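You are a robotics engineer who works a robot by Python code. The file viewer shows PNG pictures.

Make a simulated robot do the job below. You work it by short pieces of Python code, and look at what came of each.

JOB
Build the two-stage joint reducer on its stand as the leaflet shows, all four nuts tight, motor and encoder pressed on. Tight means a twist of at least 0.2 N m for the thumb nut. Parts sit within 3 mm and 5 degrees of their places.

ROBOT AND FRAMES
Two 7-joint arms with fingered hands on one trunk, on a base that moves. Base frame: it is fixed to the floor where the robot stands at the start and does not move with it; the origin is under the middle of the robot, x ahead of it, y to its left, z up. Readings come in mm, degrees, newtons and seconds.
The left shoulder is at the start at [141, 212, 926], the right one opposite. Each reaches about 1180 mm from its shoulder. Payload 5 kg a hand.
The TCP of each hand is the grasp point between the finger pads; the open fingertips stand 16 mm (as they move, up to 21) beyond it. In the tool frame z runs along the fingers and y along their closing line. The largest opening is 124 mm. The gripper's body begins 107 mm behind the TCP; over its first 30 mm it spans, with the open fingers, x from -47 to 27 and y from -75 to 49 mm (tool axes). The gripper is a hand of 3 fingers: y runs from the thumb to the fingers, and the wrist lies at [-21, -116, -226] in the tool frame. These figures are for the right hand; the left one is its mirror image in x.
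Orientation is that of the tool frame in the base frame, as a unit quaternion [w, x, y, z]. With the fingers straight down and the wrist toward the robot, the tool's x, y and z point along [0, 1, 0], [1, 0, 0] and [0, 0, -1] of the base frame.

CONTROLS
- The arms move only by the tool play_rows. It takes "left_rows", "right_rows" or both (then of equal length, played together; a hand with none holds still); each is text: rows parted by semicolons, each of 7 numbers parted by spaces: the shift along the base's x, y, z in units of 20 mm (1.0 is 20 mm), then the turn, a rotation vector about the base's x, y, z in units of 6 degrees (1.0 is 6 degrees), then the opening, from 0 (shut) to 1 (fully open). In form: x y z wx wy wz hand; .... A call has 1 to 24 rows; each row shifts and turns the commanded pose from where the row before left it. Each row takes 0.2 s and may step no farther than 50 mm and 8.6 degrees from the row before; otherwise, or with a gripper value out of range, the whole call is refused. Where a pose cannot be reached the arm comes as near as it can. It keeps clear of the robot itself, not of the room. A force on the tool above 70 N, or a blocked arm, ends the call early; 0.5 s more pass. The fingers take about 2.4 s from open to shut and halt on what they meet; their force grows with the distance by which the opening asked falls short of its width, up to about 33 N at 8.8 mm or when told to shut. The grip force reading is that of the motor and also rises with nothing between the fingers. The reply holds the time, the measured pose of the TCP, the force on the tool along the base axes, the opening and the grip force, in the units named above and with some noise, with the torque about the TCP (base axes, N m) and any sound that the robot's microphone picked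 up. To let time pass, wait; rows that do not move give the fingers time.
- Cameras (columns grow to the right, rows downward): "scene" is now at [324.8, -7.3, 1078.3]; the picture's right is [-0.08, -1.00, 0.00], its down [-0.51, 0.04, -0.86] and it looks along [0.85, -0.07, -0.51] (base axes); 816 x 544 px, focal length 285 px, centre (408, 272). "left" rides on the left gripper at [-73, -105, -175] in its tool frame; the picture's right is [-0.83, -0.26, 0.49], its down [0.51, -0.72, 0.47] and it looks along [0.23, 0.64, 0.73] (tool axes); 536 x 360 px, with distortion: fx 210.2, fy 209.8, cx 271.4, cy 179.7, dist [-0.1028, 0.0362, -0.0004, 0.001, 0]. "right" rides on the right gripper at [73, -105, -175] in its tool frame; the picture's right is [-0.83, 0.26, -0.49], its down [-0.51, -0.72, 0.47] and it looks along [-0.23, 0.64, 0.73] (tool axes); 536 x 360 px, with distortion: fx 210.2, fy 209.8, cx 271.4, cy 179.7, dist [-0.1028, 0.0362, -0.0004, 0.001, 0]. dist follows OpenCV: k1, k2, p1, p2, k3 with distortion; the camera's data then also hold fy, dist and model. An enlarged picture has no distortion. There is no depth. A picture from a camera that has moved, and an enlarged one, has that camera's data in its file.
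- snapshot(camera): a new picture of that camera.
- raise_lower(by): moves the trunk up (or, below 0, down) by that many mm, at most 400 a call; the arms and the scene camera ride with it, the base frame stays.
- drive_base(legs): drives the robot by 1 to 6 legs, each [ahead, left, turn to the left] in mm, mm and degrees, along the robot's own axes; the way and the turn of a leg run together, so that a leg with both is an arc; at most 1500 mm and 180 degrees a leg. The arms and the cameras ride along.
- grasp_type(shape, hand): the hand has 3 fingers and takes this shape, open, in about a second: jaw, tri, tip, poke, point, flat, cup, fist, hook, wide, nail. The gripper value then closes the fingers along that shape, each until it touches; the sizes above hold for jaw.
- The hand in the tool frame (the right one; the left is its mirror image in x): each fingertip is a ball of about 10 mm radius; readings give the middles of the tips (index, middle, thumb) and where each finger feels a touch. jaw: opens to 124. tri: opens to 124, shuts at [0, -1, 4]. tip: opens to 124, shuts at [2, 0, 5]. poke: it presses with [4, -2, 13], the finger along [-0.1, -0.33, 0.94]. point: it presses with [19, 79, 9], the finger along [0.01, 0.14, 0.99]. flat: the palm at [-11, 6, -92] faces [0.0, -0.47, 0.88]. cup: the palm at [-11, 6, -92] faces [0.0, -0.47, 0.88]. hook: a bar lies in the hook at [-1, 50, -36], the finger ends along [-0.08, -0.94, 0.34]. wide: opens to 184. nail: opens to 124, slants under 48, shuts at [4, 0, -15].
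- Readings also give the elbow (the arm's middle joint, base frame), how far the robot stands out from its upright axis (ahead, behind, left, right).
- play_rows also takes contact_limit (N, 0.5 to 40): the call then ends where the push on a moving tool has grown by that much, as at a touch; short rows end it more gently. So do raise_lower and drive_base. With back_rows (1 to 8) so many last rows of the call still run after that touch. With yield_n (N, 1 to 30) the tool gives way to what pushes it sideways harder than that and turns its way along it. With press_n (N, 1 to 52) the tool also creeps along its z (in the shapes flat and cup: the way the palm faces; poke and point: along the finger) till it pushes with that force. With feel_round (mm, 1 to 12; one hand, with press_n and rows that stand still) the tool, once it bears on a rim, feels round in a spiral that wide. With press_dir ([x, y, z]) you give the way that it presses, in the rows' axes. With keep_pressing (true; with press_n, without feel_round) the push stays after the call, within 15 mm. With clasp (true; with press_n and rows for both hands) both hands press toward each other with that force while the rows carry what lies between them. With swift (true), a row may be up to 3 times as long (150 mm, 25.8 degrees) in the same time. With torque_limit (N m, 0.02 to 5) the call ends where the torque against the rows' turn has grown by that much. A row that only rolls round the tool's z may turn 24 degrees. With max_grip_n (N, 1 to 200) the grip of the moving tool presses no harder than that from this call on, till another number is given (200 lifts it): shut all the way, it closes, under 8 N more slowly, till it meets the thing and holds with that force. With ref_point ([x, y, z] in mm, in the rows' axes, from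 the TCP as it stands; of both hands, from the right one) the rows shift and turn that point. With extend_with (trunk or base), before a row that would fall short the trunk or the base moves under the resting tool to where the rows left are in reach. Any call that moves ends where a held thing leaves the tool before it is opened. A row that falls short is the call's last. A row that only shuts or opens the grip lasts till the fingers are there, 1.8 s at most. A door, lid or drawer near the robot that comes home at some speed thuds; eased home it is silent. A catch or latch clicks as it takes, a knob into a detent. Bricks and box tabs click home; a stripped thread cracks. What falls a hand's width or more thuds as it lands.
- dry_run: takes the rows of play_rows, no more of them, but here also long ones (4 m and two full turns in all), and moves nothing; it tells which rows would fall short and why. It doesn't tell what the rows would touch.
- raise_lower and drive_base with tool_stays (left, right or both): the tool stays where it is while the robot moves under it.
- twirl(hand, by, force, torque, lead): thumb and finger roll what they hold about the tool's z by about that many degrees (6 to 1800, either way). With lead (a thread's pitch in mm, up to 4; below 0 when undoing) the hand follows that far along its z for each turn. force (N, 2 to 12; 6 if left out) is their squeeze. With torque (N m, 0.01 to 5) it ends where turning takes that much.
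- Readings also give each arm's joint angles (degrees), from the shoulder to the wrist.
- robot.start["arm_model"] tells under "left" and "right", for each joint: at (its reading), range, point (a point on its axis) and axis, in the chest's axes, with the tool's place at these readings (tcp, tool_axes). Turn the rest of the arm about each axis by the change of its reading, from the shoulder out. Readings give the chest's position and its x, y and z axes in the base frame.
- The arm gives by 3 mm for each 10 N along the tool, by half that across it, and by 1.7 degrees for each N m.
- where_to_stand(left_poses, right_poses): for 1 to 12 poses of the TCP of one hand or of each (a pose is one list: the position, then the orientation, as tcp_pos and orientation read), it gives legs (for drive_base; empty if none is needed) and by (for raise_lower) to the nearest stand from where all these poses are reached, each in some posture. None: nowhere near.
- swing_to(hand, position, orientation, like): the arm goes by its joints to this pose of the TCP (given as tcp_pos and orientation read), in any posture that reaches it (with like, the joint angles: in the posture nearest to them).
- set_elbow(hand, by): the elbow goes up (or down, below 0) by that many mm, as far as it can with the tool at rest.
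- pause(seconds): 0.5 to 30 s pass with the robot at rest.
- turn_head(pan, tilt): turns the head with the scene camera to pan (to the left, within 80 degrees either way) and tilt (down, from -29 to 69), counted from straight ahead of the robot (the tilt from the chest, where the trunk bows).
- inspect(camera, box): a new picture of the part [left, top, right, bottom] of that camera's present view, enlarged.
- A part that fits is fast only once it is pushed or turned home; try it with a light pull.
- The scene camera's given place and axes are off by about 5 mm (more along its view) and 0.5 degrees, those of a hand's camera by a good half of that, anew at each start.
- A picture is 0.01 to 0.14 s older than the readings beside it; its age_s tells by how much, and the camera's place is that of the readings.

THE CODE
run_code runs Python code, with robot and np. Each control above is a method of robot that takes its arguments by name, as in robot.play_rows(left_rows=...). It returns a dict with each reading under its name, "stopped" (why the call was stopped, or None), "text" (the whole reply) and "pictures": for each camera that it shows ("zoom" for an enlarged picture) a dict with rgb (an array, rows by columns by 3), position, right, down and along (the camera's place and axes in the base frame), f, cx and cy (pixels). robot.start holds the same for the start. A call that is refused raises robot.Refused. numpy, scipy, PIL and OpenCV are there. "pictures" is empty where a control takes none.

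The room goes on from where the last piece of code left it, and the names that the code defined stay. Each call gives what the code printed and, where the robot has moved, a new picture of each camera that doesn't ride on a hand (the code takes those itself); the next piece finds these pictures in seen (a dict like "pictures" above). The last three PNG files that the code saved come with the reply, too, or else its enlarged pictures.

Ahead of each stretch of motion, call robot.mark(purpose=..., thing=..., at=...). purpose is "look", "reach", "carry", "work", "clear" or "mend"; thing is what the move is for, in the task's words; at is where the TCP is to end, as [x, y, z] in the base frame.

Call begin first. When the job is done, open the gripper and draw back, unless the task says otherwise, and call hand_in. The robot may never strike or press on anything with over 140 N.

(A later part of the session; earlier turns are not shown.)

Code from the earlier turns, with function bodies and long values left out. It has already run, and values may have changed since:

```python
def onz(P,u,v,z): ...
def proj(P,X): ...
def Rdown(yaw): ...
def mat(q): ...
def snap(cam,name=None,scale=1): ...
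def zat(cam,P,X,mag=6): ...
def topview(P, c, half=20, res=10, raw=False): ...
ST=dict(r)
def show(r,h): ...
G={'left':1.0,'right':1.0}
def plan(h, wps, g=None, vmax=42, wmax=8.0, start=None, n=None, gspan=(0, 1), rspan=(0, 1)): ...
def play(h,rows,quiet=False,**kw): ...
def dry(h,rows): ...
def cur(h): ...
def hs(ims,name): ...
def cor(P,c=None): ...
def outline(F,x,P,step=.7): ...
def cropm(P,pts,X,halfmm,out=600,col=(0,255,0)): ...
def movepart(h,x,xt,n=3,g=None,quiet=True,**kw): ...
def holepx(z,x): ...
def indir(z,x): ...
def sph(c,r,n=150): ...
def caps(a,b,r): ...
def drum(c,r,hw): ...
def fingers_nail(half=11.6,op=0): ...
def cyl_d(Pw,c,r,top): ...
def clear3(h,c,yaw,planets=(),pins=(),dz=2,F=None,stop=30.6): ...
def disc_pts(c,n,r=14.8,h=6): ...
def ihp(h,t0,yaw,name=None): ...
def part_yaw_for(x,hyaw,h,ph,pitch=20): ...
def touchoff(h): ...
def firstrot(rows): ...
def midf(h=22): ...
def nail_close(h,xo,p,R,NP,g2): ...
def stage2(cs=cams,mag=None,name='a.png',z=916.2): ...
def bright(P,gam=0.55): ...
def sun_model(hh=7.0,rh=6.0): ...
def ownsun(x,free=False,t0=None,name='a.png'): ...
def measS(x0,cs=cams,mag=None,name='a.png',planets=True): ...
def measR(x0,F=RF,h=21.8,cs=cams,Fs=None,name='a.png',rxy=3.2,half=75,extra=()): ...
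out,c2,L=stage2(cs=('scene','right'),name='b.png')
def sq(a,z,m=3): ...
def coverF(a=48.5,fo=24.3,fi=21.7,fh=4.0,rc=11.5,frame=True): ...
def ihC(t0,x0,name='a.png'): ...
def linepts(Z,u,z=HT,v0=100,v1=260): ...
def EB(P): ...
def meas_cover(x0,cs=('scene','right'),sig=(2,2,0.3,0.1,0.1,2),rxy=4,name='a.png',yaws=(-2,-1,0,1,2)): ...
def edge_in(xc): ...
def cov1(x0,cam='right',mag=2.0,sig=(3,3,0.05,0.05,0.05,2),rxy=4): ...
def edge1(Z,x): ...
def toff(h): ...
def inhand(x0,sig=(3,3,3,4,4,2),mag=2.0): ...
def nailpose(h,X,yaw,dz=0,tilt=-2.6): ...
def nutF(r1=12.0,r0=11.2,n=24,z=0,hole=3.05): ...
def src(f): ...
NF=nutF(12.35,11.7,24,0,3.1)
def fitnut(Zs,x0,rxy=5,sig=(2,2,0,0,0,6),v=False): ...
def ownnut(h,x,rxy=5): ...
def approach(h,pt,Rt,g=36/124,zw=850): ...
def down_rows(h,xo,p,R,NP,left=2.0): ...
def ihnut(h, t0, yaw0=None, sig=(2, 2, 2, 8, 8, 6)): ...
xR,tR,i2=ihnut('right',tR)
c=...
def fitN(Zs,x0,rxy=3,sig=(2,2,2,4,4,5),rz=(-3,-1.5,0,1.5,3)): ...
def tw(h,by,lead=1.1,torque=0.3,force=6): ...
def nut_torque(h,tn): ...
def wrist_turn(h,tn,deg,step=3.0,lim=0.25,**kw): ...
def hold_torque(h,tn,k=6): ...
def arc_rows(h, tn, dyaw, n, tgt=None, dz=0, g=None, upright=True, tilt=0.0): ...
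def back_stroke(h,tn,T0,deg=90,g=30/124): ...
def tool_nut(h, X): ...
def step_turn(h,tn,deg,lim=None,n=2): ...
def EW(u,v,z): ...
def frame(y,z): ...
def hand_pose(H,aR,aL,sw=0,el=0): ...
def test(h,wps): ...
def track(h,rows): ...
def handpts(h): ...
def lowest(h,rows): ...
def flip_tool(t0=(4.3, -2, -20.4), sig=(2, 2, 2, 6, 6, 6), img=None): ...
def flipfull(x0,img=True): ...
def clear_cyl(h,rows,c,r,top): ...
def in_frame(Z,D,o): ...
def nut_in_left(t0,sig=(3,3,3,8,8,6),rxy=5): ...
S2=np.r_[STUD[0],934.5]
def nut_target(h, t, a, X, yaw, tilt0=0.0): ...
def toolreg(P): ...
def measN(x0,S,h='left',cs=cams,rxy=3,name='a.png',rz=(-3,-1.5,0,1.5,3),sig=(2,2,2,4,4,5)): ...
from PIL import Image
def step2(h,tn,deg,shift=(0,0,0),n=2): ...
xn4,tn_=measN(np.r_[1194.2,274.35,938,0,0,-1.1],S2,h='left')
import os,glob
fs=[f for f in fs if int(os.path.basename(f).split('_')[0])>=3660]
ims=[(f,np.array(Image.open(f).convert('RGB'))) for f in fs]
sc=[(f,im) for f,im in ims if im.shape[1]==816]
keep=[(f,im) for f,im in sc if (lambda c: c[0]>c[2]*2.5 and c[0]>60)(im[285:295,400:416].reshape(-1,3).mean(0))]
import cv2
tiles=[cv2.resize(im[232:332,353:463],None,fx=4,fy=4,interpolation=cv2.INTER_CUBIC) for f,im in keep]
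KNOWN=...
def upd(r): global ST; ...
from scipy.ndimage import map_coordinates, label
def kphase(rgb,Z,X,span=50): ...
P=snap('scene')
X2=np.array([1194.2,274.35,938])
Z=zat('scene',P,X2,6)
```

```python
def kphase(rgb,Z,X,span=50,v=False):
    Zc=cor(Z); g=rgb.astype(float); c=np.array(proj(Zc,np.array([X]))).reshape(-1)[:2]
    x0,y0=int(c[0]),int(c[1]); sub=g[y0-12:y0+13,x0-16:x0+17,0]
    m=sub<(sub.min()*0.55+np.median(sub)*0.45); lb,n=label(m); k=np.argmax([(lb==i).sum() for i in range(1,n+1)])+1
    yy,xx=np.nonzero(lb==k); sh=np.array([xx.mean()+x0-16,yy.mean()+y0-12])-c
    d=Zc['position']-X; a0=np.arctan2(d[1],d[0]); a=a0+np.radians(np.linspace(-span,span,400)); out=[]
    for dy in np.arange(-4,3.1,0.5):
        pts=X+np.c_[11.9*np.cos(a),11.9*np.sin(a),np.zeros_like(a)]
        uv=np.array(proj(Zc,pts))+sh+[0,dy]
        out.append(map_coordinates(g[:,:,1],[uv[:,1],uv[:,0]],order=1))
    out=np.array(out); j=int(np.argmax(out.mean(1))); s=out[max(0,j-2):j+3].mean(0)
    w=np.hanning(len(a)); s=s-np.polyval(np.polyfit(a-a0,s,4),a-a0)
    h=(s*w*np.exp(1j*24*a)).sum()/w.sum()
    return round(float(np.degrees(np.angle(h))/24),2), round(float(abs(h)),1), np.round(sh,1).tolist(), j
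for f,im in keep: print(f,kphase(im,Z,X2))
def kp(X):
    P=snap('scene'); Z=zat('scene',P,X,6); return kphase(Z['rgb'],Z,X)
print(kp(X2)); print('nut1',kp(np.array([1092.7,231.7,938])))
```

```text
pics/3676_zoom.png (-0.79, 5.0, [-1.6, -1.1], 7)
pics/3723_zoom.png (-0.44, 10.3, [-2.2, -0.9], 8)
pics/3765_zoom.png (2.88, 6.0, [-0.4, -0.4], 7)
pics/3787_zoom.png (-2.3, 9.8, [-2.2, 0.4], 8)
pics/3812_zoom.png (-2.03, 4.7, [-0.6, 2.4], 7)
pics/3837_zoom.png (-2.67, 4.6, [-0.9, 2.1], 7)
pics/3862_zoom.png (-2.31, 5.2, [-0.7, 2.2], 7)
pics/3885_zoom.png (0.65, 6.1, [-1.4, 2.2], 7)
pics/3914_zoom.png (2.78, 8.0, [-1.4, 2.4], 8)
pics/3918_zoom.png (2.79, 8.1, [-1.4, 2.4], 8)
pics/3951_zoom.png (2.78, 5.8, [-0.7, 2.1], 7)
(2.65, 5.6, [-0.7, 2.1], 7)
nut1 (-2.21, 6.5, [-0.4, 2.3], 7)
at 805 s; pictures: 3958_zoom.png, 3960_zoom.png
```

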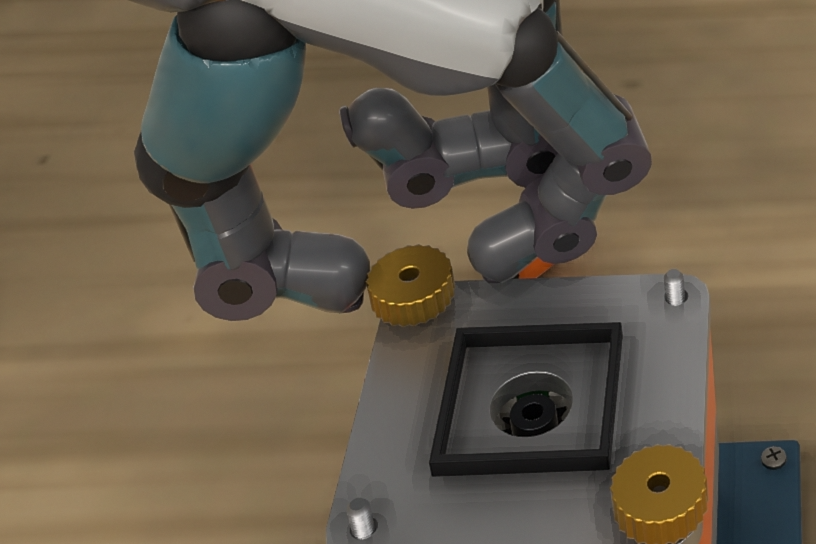

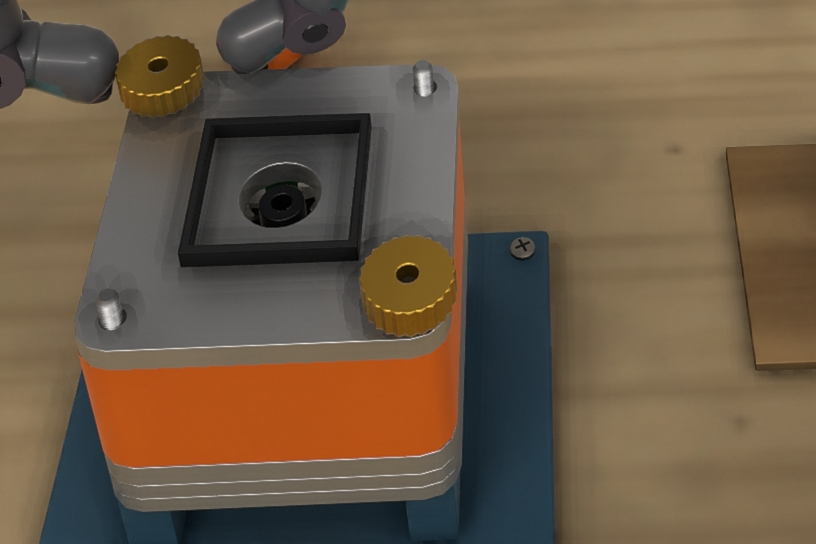

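```python
tn=np.array([-9.8,-4.4,-18.3])
a=arc_rows('left',tn,20,4,tgt=[-4.3,-2.5,-18.0],g=27/124)
r=play('left',a,quiet=True)
xn4,tn_=measN(np.r_[1194.2,274.35,938,0,0,4.6],S2,h='left')
print(tn_, ST['left_fingertips'],kp(X2))
```

```text
fit [1194.12  274.36  937.67    0.05   -1.09    4.77] [('scene', 136, 180), ('left', 145, 174), ('right', 77, 141)]
screws [3, 3, 3] bottom [1194.35  274.37  925.37] off [ 0.1  -0.04] in tool [ -0.55  -0.15 -18.52]
[ -0.55  -0.15 -18.52] [[-4.9, 24.5, -14.5], [13.2, -5.2, -56.8], [-3.2, -24.5, -16.7]] (3.2, 5.6, [-1.1, 1.9], 7)
at 815 s; pictures: scene, a.png
```

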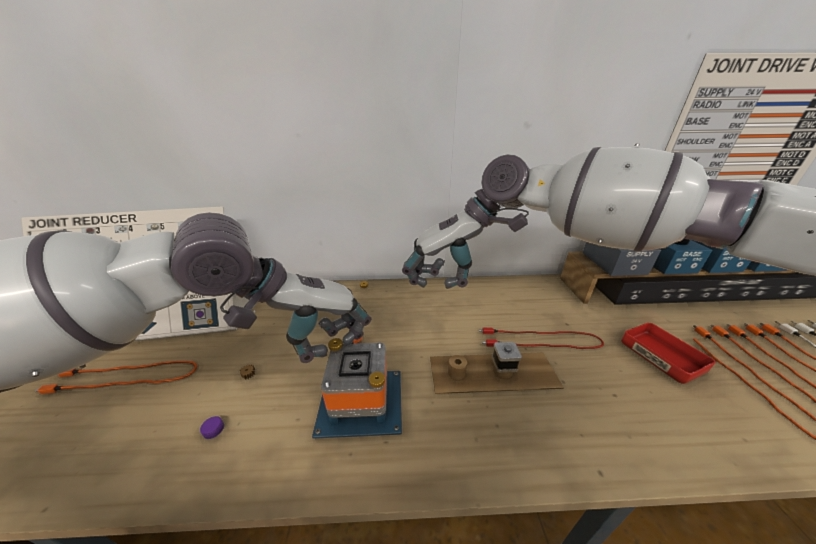

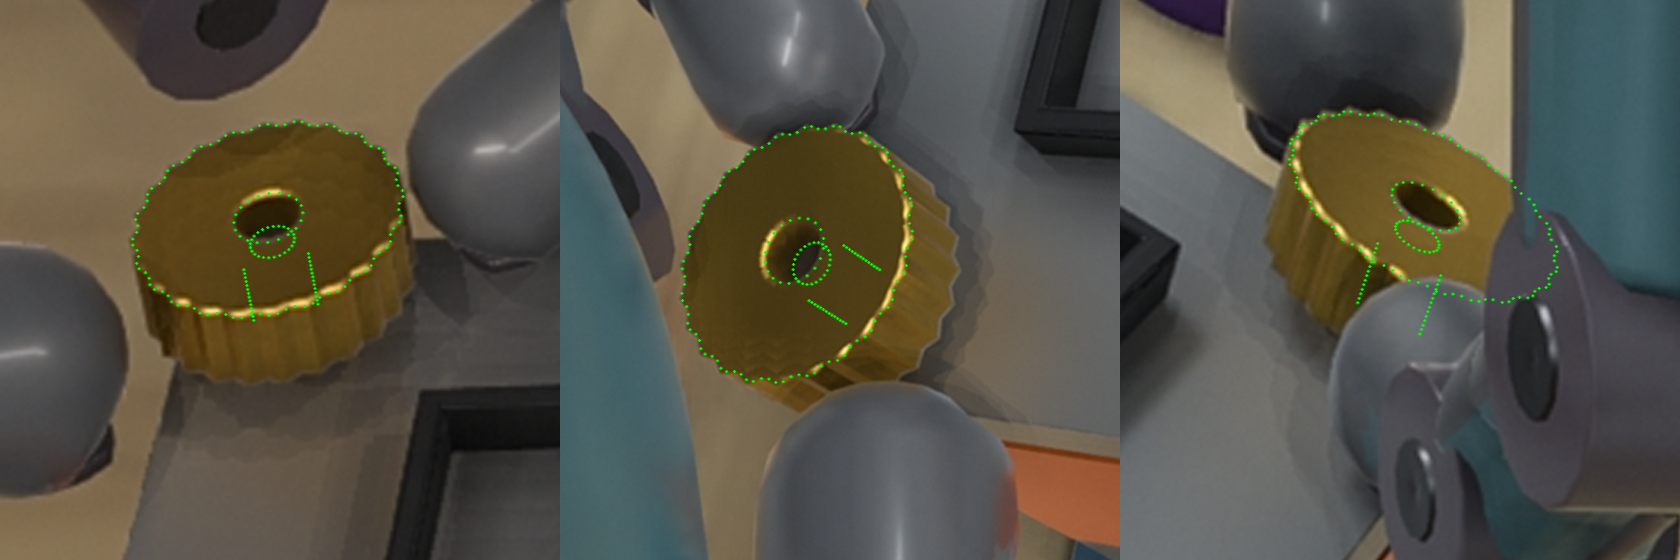

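```python
p,R=cur('left')
d=R@(tn_-np.array([-4.3,-2.3,-18.1]))
r=play('left',[[*(d/40),0,0,0,G['left']]]*2,quiet=True)
xn4,tn_=measN(np.r_[1194.2,274.35,938,0,0,4.6],S2,h='left')
print(tn_)
if abs(tn_[0]+4.3)<1.0:
    r=play('left',[[0,0,0,0,0,0,0]]*3,max_grip_n=20,quiet=True)
    print({k:v for k,v in ST.items() if k.startswith('left_')}); print(nut_torque('left',tn_),kp(X2))
    xn4,tn_=measN(np.r_[1194.2,274.35,938,0,0,4.6],S2,h='left')
```

```text
fit [1194.26  274.44  937.92   -0.06    1.28    4.21] [('scene', 147, 179), ('left', 157, 175), ('right', 131, 170)]
screws [3, 3, 3] bottom [1193.98  274.43  925.62] off [-0.27  0.02] in tool [ -4.43  -1.96 -18.53]
[ -4.43  -1.96 -18.53]
{'left_tcp_pos': [1199.5, 272.9, 917.5], 'left_orientation': [0.005, 0.995, 0.104, 0.004], 'left_ft_force': [0.8, -0.8, -0.4], 'left_mean force': [-0.2, -0.33, 0.41], 'left_ft_torque': [-0.02, -0.01, 0.0], 'left_grip_width': 14.8, 'left_finger_force': 20.4, 'left_shape': 'nail', 'left_fingertips': [[-5.3, 15.6, -15.3], [13.3, -3.9, -68.8], [-2.7, -18.3, -16.6]], 'left_touch': [[-4.6, 12.6, -15.4], None, [-4.6, -13.2, -16.9]], 'left_joint angles': [111.5, 56.4, -75.5, 122.2, 81.9, -60.0, 7.5], 'left_elbow': [1117.2, 826.2, 1086.5]}
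-0.0018417687499714065 (3.25, 5.8, [-1.0, 2.1], 7)
  fit [1194.34  274.35  937.84   -0.28    1.51    4.21] [('scene', 108, 134), ('left', 110, 125), ('right', 81, 117)]
screws [3, 3, 3] bottom [1194.02  274.29  925.54] off [-0.24 -0.11] in tool [ -4.3   -2.03 -18.59]
at 826 s; pictures: scene, a.png
```

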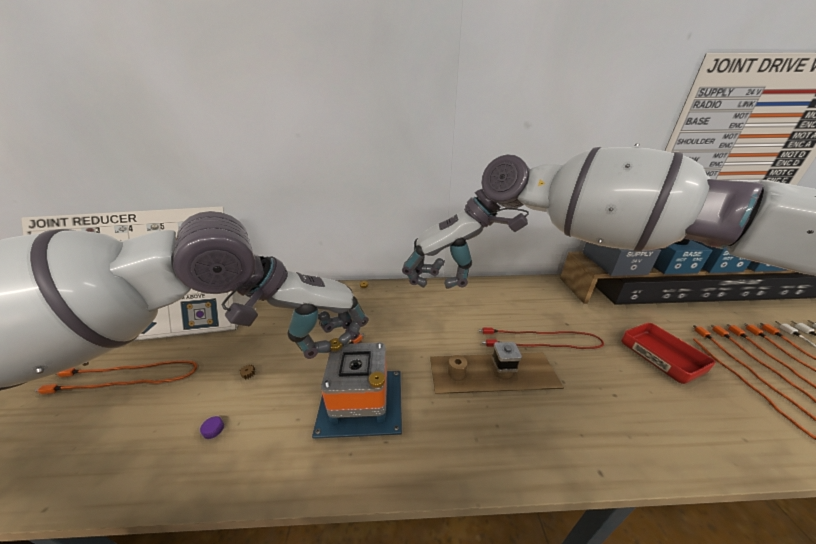

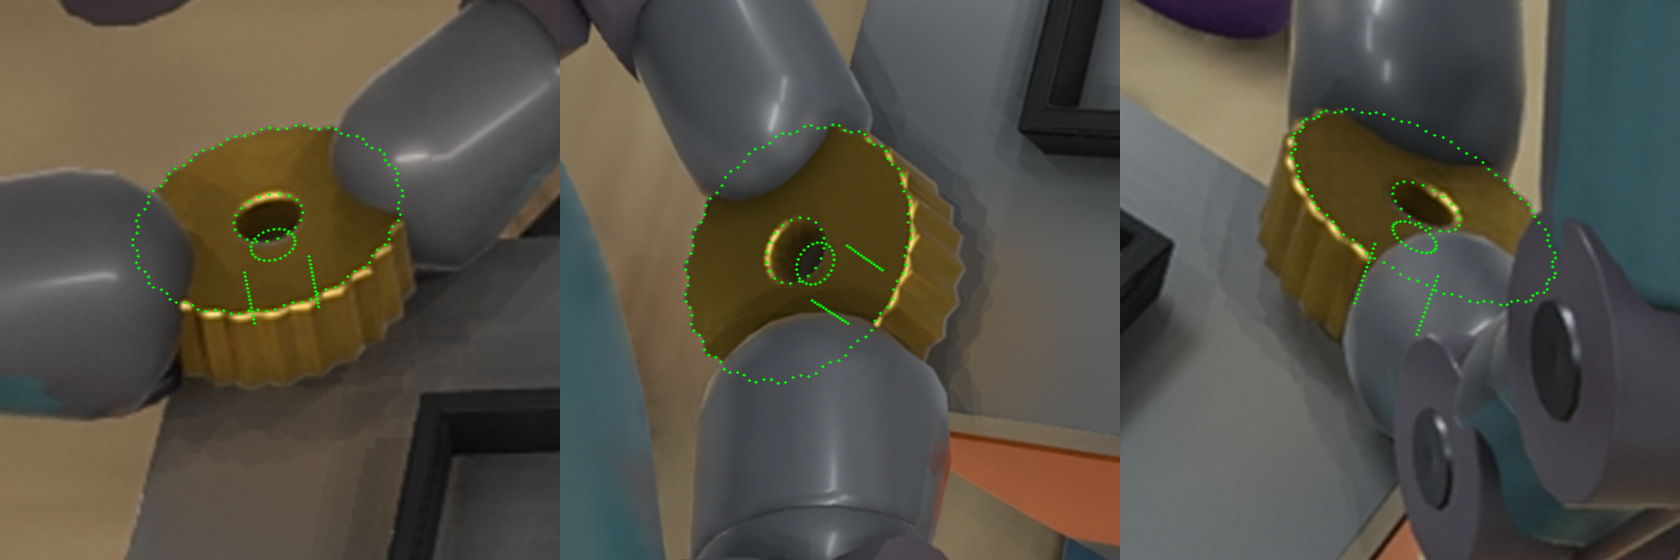

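```python
robot.mark(purpose='work',thing='tighten the second thumb nut',at=[1198.5,272.0,917.5])
tn=np.array([-4.3,-2.0,-18.5])
for i in range(4):
    r,F=step2('left',tn,4); print('     phase',kp(X2))
    if nut_torque('left',tn)>=0.27 or np.linalg.norm(F[:2])>4 or r['stopped'] or ST['left_grip_width']<11: break
```

```text
yaw -82.0 Ftool [-0.24  0.82 -0.59] T [-0.02, 0.0, 0.06] Tz nut 0.056 w 14.8 [-5.3, 15.6, -15.3] [-4.0, -17.6, -17.1] [[-5.5, 11.9, -14.8], None, [-4.5, -13.5, -16.6]] None
     phase (2.48, 5.7, [-0.9, 1.8], 7)
yaw -85.9 Ftool [0.8  0.19 0.22] T [-0.05, -0.02, 0.09] Tz nut 0.091 w 14.8 [-5.3, 15.6, -15.3] [-5.5, -18.3, -16.8] [[-5.6, 11.6, -15.7], None, [-4.4, -12.0, -16.7]] None
     phase (2.11, 6.2, [-1.3, 2.0], 7)
yaw -90.0 Ftool [ 1.88  0.02 -0.26] T [-0.02, 0.02, 0.17] Tz nut 0.174 w 14.7 [-5.3, 15.6, -15.3] [-5.5, -18.3, -16.8] [[-6.0, 11.5, -15.7], None, [-4.8, -12.0, -16.0]] None
     phase (1.93, 6.1, [-1.1, 1.9], 7)
yaw -93.3 Ftool [ 0.91  1.09 -0.2 ] T [0.01, 0.01, 0.15] Tz nut 0.147 w 13.9 [-5.3, 15.6, -15.3] [-4.2, -18.5, -16.8] [[-5.4, 12.0, -14.9], None, [-3.7, -12.0, -16.6]] None
     phase (-2.01, 8.3, [-0.8, 1.8], 8)
at 830 s; pictures: scene, 4050_zoom.png, 4058_zoom.png, 4066_zoom.png
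```

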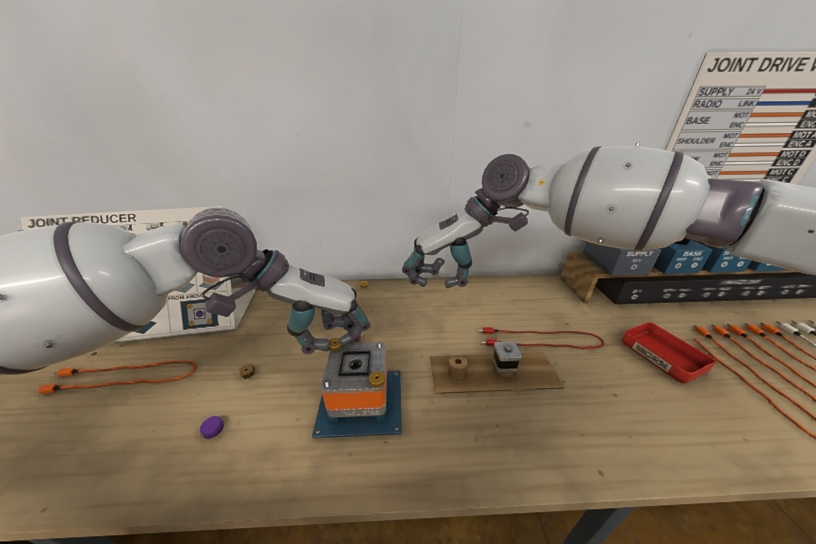

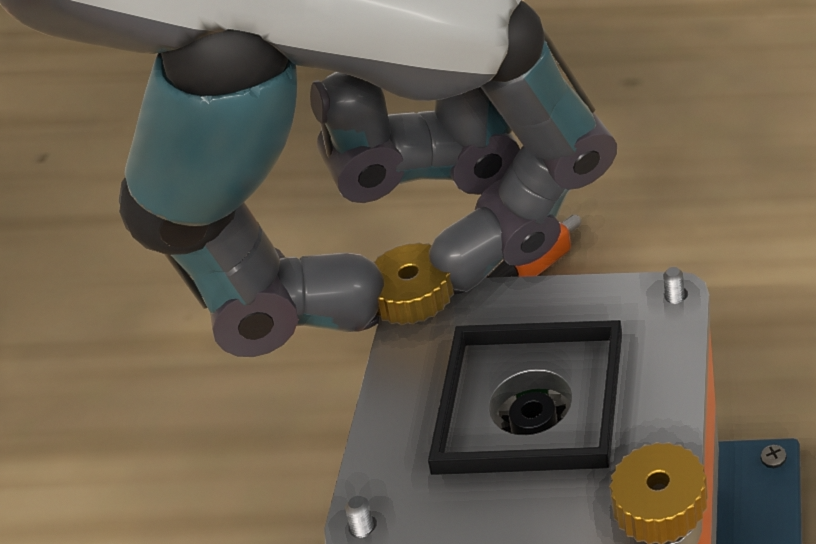

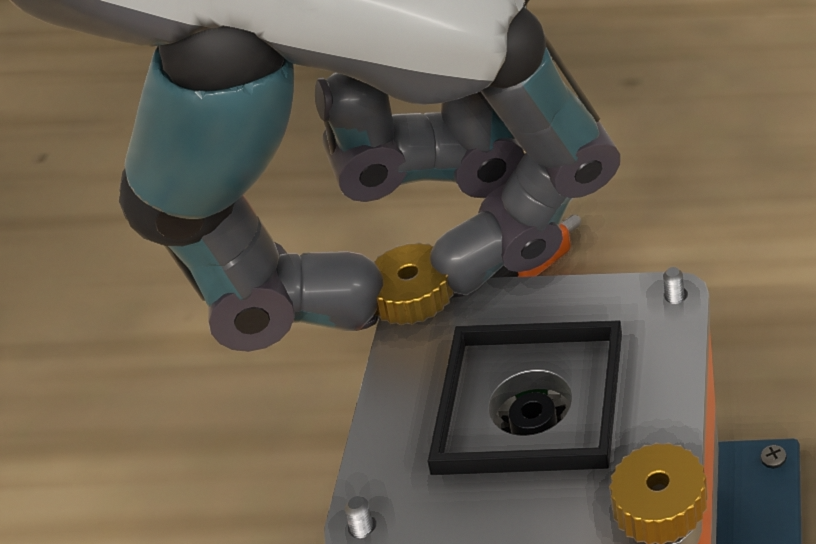

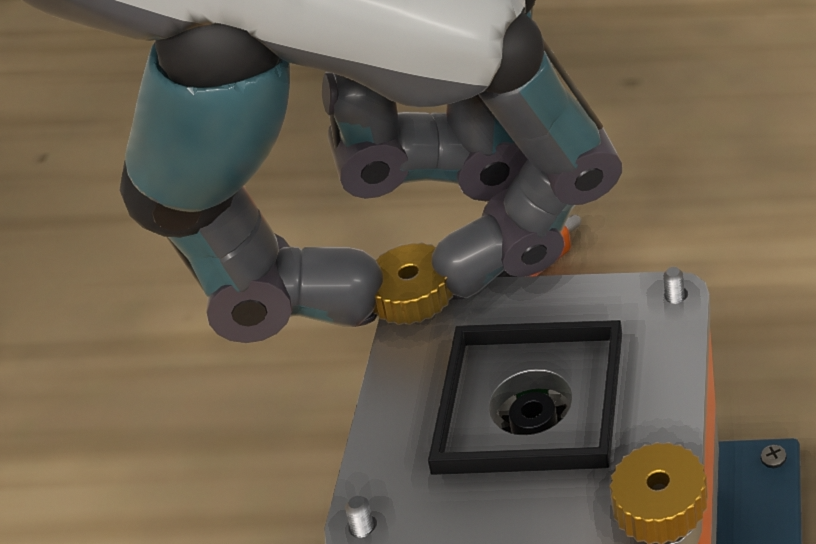

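```python
r=play('left',[[0,0,0,0,0,0,0]]*2,max_grip_n=26,quiet=True)
print(ST['left_finger_force'],ST['left_grip_width'],nut_torque('left',tn))
for i in range(6):
    r,F=step2('left',tn,4); print('     phase',kp(X2))
    if nut_torque('left',tn)>=0.27 or np.linalg.norm(F[:2])>4 or r['stopped'] or ST['left_grip_width']<10.5: break
Image.fromarray(zat('scene',snap('scene'),X2,6)['rgb']).save('a.png')
```

```text
26.0 14.0 0.1794909608659116
yaw -97.6 Ftool [ 0.81 -1.24  0.32] T [-0.06, 0.04, 0.12] Tz nut 0.127 w 14.0 [-5.3, 15.6, -15.3] [-4.2, -18.5, -16.8] [[-5.4, 11.8, -14.9], None, [-2.7, -12.9, -16.9]] None
     phase (7.11, 5.4, [-1.0, 1.9], 7)
yaw -101.8 Ftool [ 2.86 -0.66 -0.03] T [-0.06, 0.05, 0.12] Tz nut 0.129 w 14.0 [-5.3, 15.6, -15.3] [-4.2, -18.5, -16.8] [[-6.3, 12.4, -15.2], None, [-3.0, -12.8, -16.5]] None
     phase (4.15, 5.6, [-1.0, 2.1], 7)
yaw -105.9 Ftool [ 0.45 -2.43 -0.42] T [-0.04, 0.02, 0.19] Tz nut 0.202 w 14.0 [-5.5, 14.7, -14.8] [-4.2, -18.5, -16.8] [[-6.1, 12.5, -14.7], None, [-4.5, -13.0, -16.9]] None
     phase (1.71, 9.0, [-0.7, 1.8], 8)
yaw -109.9 Ftool [0.91 0.38 0.07] T [-0.05, -0.02, 0.19] Tz nut 0.19 w 14.0 [-5.1, 15.8, -15.6] [-4.2, -18.5, -16.8] [[-6.1, 12.4, -15.4], None, [-4.3, -12.3, -16.9]] None
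     phase (-2.33, 5.4, [-1.0, 1.7], 7)
yaw -113.7 Ftool [ 3.32 -2.02 -0.16] T [-0.04, 0.06, 0.2] Tz nut 0.217 w 14.0 [-5.1, 15.8, -15.6] [-4.2, -18.5, -16.8] [[-5.6, 12.1, -14.8], None, [-3.7, -12.0, -17.1]] None
     phase (-5.57, 4.6, [-0.6, 2.1], 7)
yaw -117.6 Ftool [3.16 0.95 0.08] T [0.01, 0.02, 0.29] Tz nut 0.293 w 14.0 [-5.1, 15.8, -15.6] [-4.2, -18.5, -16.8] [[-6.0, 12.1, -14.7], None, [-3.5, -12.9, -16.4]] None
     phase (-6.58, 9.2, [-1.0, 1.8], 8)
at 837 s; pictures: scene, a.png
```

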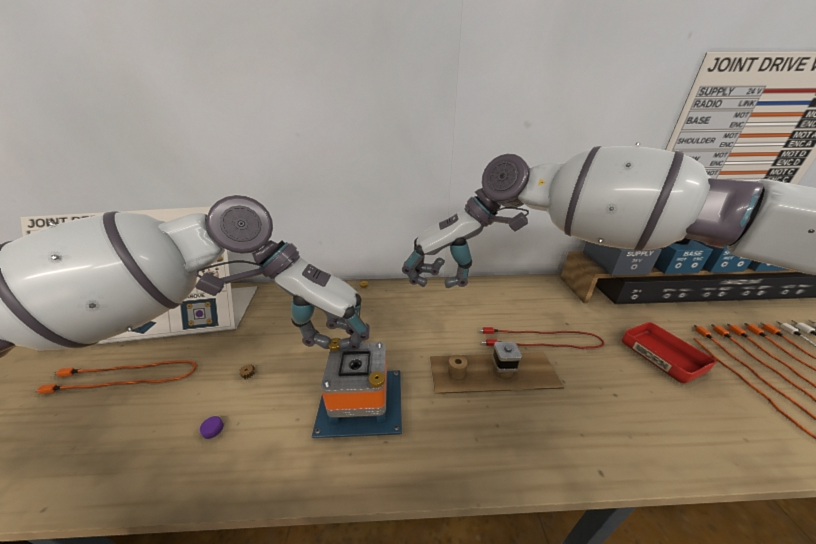

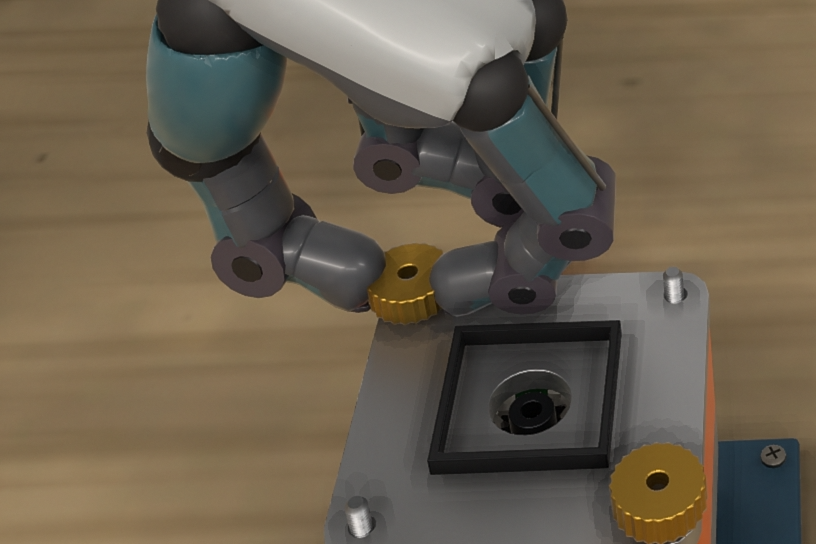

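```python
def tq_avg(h,tn,n=5):
    out=[]
    for i in range(n):
        r=robot.snapshot(camera=h)
        if h+'_ft_torque' not in r: r=robot.pause(seconds=0.5)
        R=mat(r[h+'_orientation']); out.append((np.array(r[h+'_ft_torque'])-np.cross(R@tn/1000,np.array(r[h+'_ft_force'])))[2])
    return np.round(out,2).tolist(), round(float(np.mean(out)),3)
print(tq_avg('left',tn))
r,F=step2('left',tn,4); print('     phase',kp(X2)); print(tq_avg('left',tn))
Image.fromarray(zat('scene',snap('scene'),X2,6)['rgb']).save('a.png')
```

```text
([0.28, 0.29, 0.25, 0.27, 0.19], 0.256)
yaw -121.4 Ftool [ 2.68 -0.32 -0.15] T [-0.01, 0.05, 0.27] Tz nut 0.278 w 13.9 [-5.1, 15.8, -15.6] [-2.8, -18.3, -16.7] [[-5.4, 12.6, -15.0], None, [-2.8, -13.5, -16.3]] None
     phase (4.01, 9.1, [-1.4, 2.0], 8)
([0.22, 0.27, 0.23, 0.23, 0.21], 0.233)
at 843 s; pictures: scene, a.png
```

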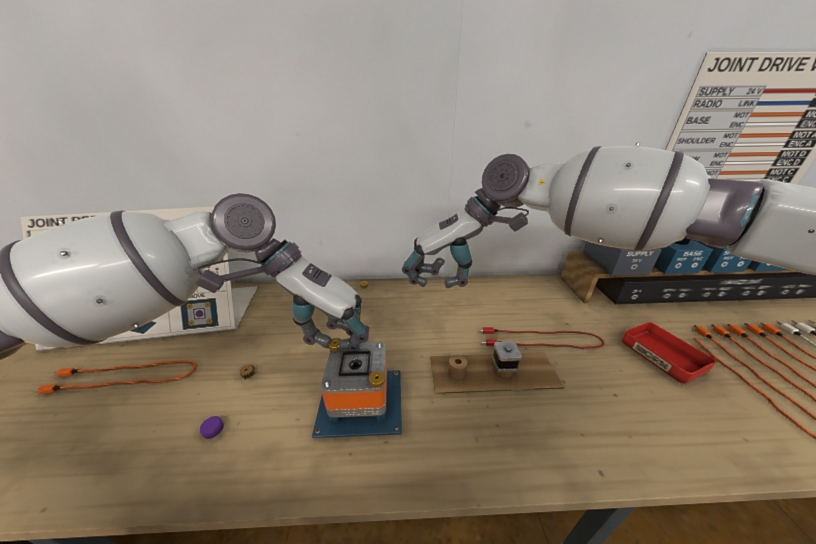

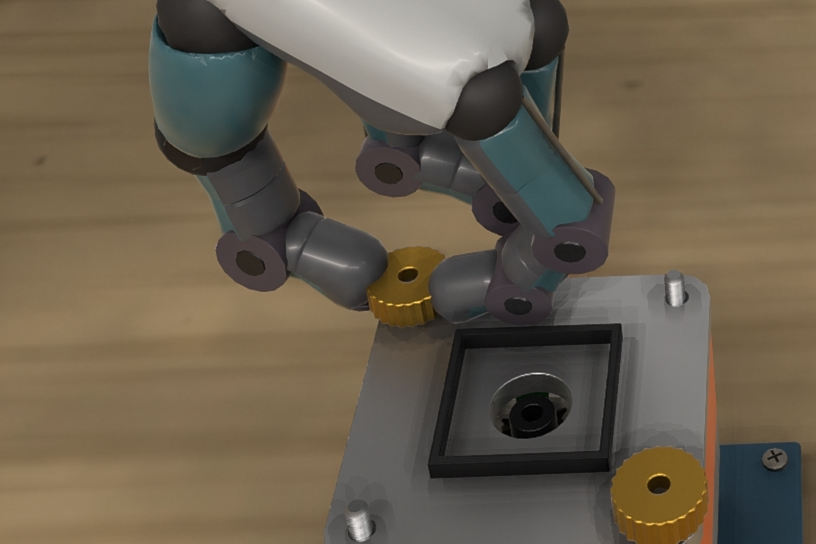

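```python
for i in range(2):
    r,F=step2('left',tn,4); print('     phase',kp(X2))
    if np.linalg.norm(F[:2])>5 or r['stopped'] or ST['left_grip_width']<11: break
print(tq_avg('left',tn,4))
Image.fromarray(zat('scene',snap('scene'),X2,6)['rgb']).save('a.png')
```

```text
yaw -125.9 Ftool [ 5.95  1.97 -0.34] T [0.11, 0.07, 0.15] Tz nut 0.155 w 13.8 [-4.7, 15.1, -14.8] [0.1, -18.1, -18.3] [[-6.3, 11.8, -14.5], None, [-1.9, -11.5, -17.4]] None
     phase (2.94, 8.3, [-0.8, 1.9], 8)
([0.2, 0.13, 0.07, 0.08], 0.121)
at 845 s; pictures: scene, a.png
```

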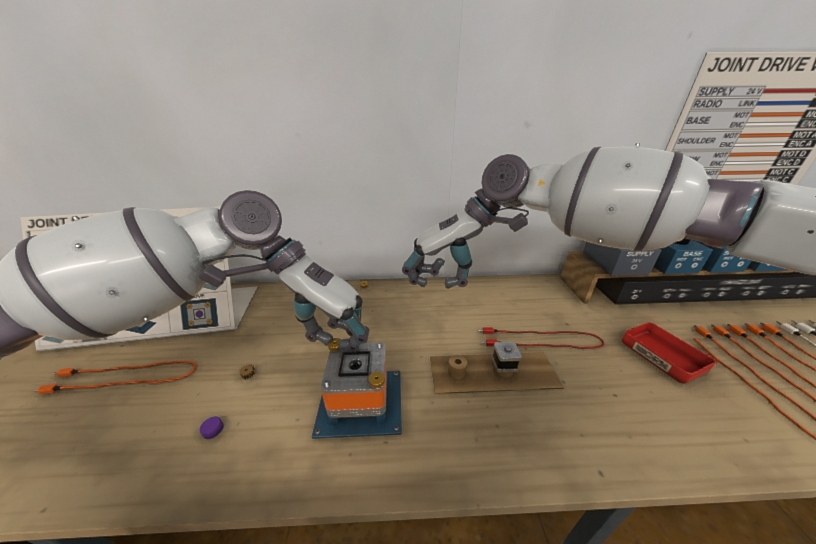

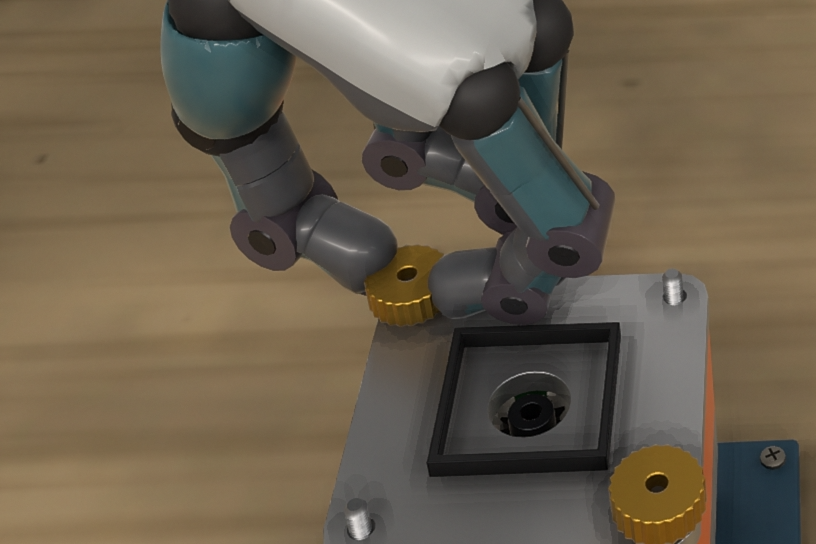

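```python
robot.mark(purpose='clear',thing='let go of the second thumb nut',at=[1198,272,950])
r=play('left',[[0,0,0,0,0,0,33/124]],max_grip_n=200,quiet=True)
print(kp(X2)); show(r,'left')
Image.fromarray(zat('scene',snap('scene'),X2,6)['rgb']).save('a.png')
```

```text
(2.36, 5.4, [-1.4, 1.5], 7)
t 847.5 stop: None | pos [1198.4  269.8  917.7] yaw -126.1 z [0.0, -0.013, -1.0] F [-1.0, 0.3, 0.2] T [-0.03, -0.05, -0.02] w 34.2 gf 0.0
   tips [[-4.3, 26.2, -15.3], [13.0, -3.9, -57.4], [-3.3, -27.7, -16.2]] joints [110.7, 48.5, -73.0, 106.9, 112.6, -74.6, -51.2]
   > left_mean force: [0.94, -1.67, 0.05]
   > right_mean force: [0.15, -0.05, 0.03]
   > left joints allow a turn about the tool's z of: [140.0, -220.0]
at 848 s; pictures: scene, a.png
```

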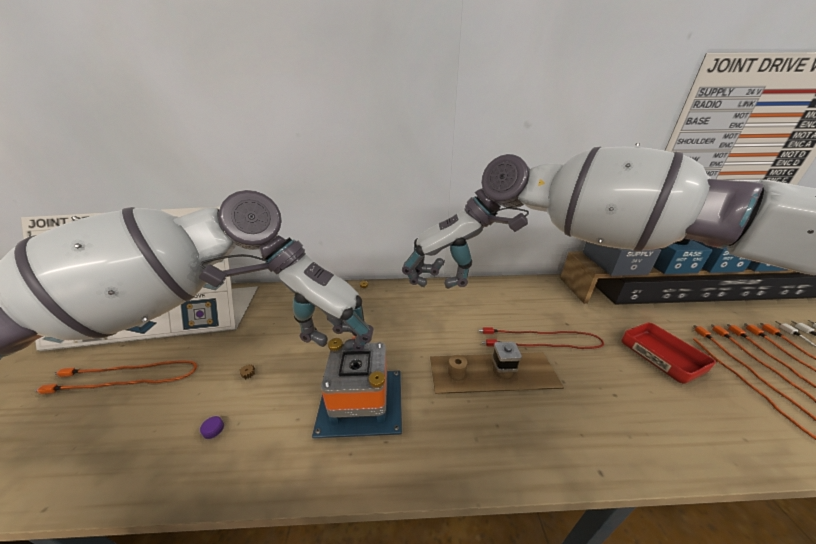

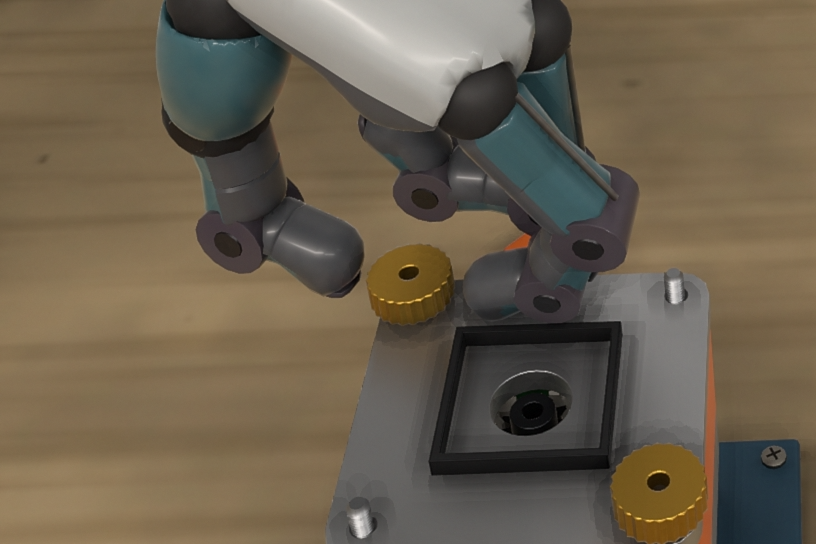

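```python
PH={'nut1':-2.21,'nut2':2.4}
robot.mark(purpose='clear',thing='left hand away from the nut, to wait above the encoder',at=[1205,470,965])
p,R=cur('left')
a=plan('left',[(p+[0,0,28],None),(p+[3,50,50],None),(np.array([1205,470,965]),Rdown(-105))],rspan=(0.2,1))
print(dry('left',a))
r=play('left',a)
robot.mark(purpose='look',thing='the thumb nut on the right',at=list(cur('right')[0]))
r=upd(robot.turn_head(pan=-42,tilt=33))
import types
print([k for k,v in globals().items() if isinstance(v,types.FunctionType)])
```

```text
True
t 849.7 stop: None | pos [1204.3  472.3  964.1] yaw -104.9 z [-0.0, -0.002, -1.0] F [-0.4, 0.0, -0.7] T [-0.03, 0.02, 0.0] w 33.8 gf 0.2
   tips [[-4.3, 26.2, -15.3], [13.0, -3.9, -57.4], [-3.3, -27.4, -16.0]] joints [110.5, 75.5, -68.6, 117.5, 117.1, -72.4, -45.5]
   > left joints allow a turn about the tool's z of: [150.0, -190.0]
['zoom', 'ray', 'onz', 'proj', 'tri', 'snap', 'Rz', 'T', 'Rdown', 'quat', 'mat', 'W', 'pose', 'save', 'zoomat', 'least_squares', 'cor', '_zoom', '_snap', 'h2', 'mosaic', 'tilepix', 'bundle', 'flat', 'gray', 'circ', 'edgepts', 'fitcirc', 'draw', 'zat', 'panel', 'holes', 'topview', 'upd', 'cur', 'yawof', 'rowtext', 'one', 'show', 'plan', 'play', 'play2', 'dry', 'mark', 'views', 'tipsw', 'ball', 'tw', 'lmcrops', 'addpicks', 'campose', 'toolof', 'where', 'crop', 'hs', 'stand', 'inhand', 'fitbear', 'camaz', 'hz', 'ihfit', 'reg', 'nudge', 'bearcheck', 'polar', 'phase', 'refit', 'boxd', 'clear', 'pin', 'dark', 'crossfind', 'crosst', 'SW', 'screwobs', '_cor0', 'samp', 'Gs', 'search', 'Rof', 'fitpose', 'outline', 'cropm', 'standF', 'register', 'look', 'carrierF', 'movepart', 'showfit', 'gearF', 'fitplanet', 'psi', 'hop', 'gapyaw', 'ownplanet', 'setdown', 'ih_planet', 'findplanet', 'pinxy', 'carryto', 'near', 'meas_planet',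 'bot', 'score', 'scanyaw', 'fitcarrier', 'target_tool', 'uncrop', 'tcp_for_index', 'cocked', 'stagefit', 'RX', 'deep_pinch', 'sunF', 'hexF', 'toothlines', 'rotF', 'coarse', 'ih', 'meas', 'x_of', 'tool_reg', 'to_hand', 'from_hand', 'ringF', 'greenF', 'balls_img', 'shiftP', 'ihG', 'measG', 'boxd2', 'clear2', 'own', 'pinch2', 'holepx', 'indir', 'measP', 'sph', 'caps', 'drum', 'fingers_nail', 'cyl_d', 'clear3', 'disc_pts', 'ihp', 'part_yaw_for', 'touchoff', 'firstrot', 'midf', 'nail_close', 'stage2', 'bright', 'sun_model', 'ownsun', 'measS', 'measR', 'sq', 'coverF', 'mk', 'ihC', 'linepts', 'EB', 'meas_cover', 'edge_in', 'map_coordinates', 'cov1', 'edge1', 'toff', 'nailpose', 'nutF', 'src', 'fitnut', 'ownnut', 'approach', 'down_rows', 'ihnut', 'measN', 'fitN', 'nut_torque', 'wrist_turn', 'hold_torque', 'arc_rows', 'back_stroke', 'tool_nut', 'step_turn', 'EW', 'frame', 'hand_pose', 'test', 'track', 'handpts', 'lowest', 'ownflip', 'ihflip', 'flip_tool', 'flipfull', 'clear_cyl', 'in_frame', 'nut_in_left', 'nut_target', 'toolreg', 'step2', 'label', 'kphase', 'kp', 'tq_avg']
at 851 s; pictures: scene
```

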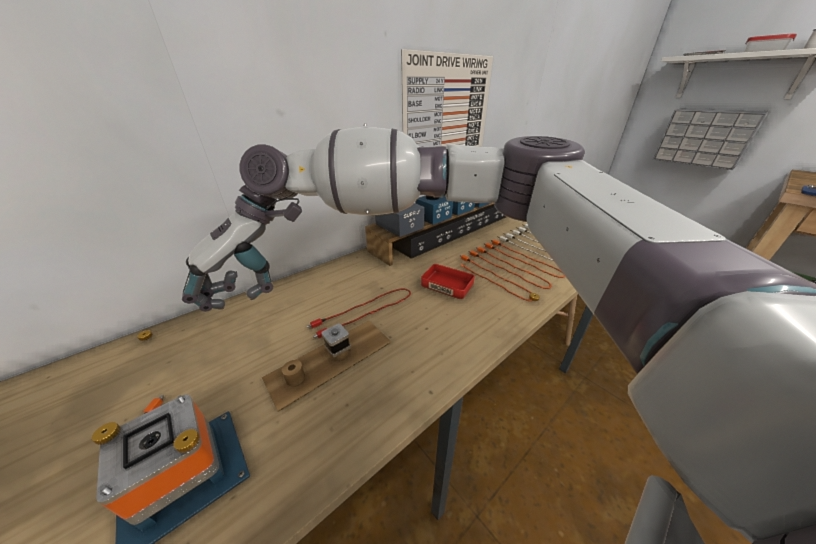

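```python
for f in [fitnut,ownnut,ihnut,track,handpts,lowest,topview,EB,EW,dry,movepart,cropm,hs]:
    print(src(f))
P=snap('scene')
zR=zat('scene',P,np.array([753,-429,830.]),6); zB=zat('scene',P,np.array([1511,134,830.]),6)
Image.fromarray(zR['rgb']).save('a.png'); Image.fromarray(zB['rgb']).save('b.png')
print(EB(np.array([753,-429,830.])),EB(np.array([1511,134,830.])))
```

```text
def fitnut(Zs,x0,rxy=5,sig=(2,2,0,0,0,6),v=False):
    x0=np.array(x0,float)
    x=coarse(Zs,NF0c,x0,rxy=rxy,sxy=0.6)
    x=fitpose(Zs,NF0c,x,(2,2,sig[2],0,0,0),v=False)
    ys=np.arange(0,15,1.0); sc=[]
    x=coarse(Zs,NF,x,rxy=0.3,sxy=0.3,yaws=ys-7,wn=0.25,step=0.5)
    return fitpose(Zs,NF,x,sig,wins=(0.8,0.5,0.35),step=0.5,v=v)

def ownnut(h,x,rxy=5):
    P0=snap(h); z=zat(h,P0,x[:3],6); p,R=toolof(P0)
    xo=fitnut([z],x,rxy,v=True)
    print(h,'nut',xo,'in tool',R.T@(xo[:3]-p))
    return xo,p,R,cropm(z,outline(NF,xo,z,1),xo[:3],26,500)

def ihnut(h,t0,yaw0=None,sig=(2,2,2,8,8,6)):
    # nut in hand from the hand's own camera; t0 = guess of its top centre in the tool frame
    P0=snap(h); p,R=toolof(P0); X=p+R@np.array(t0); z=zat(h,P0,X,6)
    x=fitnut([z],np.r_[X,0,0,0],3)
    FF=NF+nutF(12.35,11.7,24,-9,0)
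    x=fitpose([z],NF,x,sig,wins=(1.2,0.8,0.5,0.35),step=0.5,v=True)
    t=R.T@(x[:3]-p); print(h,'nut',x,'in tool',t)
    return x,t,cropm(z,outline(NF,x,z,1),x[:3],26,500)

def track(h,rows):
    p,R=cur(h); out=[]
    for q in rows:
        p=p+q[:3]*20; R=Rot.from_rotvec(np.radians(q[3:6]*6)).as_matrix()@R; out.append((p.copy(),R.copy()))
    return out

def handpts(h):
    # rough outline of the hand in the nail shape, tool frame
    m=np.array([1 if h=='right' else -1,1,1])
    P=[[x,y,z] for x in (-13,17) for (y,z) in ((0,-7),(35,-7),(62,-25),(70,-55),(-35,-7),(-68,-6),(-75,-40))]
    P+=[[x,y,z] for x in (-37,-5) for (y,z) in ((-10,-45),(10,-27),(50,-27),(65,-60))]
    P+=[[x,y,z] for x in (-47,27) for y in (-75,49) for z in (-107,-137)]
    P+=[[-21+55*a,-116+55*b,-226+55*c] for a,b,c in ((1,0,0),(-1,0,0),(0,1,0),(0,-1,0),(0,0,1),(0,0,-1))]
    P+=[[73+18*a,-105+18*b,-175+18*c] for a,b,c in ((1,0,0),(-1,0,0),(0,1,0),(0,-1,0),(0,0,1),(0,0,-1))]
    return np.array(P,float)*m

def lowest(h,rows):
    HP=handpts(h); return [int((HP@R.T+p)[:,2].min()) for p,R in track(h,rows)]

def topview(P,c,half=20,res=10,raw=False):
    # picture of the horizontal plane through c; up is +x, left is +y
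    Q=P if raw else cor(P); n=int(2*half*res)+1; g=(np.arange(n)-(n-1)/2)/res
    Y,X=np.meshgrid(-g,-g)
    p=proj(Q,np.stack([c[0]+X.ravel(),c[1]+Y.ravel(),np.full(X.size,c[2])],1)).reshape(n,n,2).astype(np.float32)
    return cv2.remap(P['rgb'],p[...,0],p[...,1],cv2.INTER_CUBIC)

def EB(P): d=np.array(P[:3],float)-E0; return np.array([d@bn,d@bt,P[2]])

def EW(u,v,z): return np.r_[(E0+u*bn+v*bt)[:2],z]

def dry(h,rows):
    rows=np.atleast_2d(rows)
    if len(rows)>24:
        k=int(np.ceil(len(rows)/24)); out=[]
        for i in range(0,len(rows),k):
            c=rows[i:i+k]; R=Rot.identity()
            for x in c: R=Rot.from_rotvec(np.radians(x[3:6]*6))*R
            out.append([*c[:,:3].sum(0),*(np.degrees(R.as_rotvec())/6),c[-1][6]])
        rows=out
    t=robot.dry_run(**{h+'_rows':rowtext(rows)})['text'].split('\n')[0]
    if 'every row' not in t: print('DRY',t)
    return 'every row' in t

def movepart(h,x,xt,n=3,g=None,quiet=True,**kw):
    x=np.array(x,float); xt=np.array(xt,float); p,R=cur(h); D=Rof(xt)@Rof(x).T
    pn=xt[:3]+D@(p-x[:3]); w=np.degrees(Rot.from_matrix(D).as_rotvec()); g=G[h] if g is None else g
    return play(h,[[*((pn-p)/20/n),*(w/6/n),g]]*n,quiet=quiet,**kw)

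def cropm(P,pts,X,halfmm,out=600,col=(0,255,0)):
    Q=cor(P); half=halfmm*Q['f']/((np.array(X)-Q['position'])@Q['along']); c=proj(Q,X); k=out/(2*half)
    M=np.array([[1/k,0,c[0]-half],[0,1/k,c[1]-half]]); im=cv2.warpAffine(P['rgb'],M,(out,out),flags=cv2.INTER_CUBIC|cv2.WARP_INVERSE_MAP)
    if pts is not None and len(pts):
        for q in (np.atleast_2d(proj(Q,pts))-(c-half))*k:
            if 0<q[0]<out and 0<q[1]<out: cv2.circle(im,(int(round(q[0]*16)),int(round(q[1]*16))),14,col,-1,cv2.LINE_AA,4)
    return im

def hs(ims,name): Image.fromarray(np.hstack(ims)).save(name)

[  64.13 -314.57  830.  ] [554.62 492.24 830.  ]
at 851 s; pictures: a.png, b.png
```

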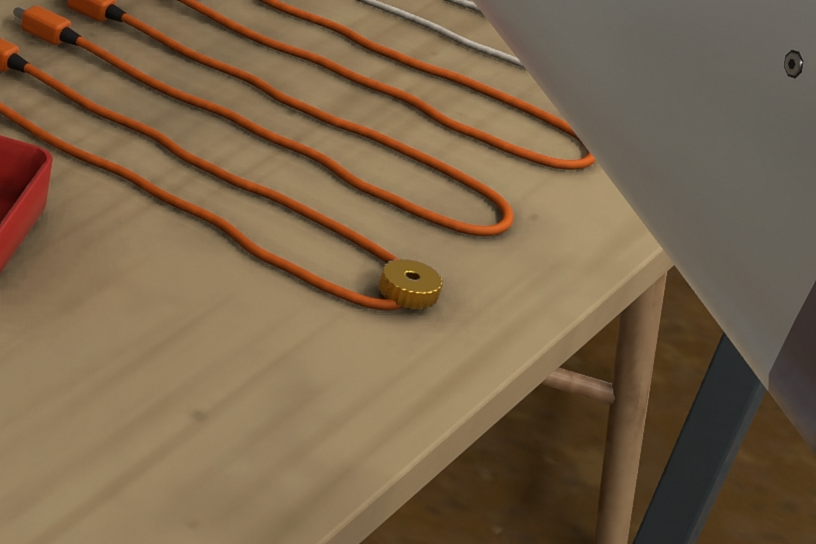

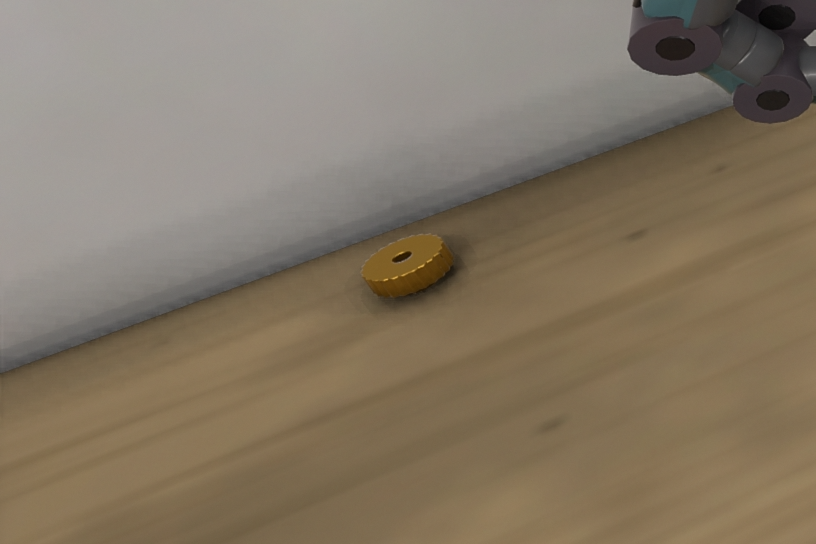

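```python
c=np.array(onz(cor(zR),(412,275),835)) if True else None
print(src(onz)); print(c)
xR=fitnut([zR],np.r_[c[:2],835,0,0,0],3,sig=(2,2,0,8,8,6),v=True)
c2=np.array(onz(cor(zB),(401,256),835)); xB=fitnut([zB],np.r_[c2[:2],835,0,0,0],3,v=True)
print(xR,xB,EB(xR),EB(xB))
hs([topview(zR,np.r_[xR[:2],825],60,5),cropm(zR,outline(NF,xR,zR,1),xR[:3],40,601)],'a.png')
```

```text
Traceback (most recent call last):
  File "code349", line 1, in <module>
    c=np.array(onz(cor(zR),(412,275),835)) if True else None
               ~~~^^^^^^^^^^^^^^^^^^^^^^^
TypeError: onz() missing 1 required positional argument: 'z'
at 851 s; pictures: none, as the robot has not moved
```

```python
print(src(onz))
c=np.array(onz(cor(zR),412,275,835)); print(c)
xR=fitnut([zR],np.r_[c[:2],835,0,0,0],3,sig=(2,2,0,8,8,6),v=True)
c2=np.array(onz(cor(zB),401,256,835)); xB=fitnut([zB],np.r_[c2[:2],835,0,0,0],3,v=True)
print(xR,xB,EB(xR),EB(xB))
hs([topview(zR,np.r_[xR[:2],825],60,5),cropm(zR,outline(NF,xR,zR,1),xR[:3],40,601)],'a.png')
```

```text
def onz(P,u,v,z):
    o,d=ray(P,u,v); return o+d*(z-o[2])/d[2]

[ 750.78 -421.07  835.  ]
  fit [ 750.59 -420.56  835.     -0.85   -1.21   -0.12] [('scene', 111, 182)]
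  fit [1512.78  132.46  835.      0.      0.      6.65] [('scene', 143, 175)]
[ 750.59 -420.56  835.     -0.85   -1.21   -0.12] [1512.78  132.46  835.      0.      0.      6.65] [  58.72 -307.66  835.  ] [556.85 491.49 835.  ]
at 851 s; pictures: a.png
```

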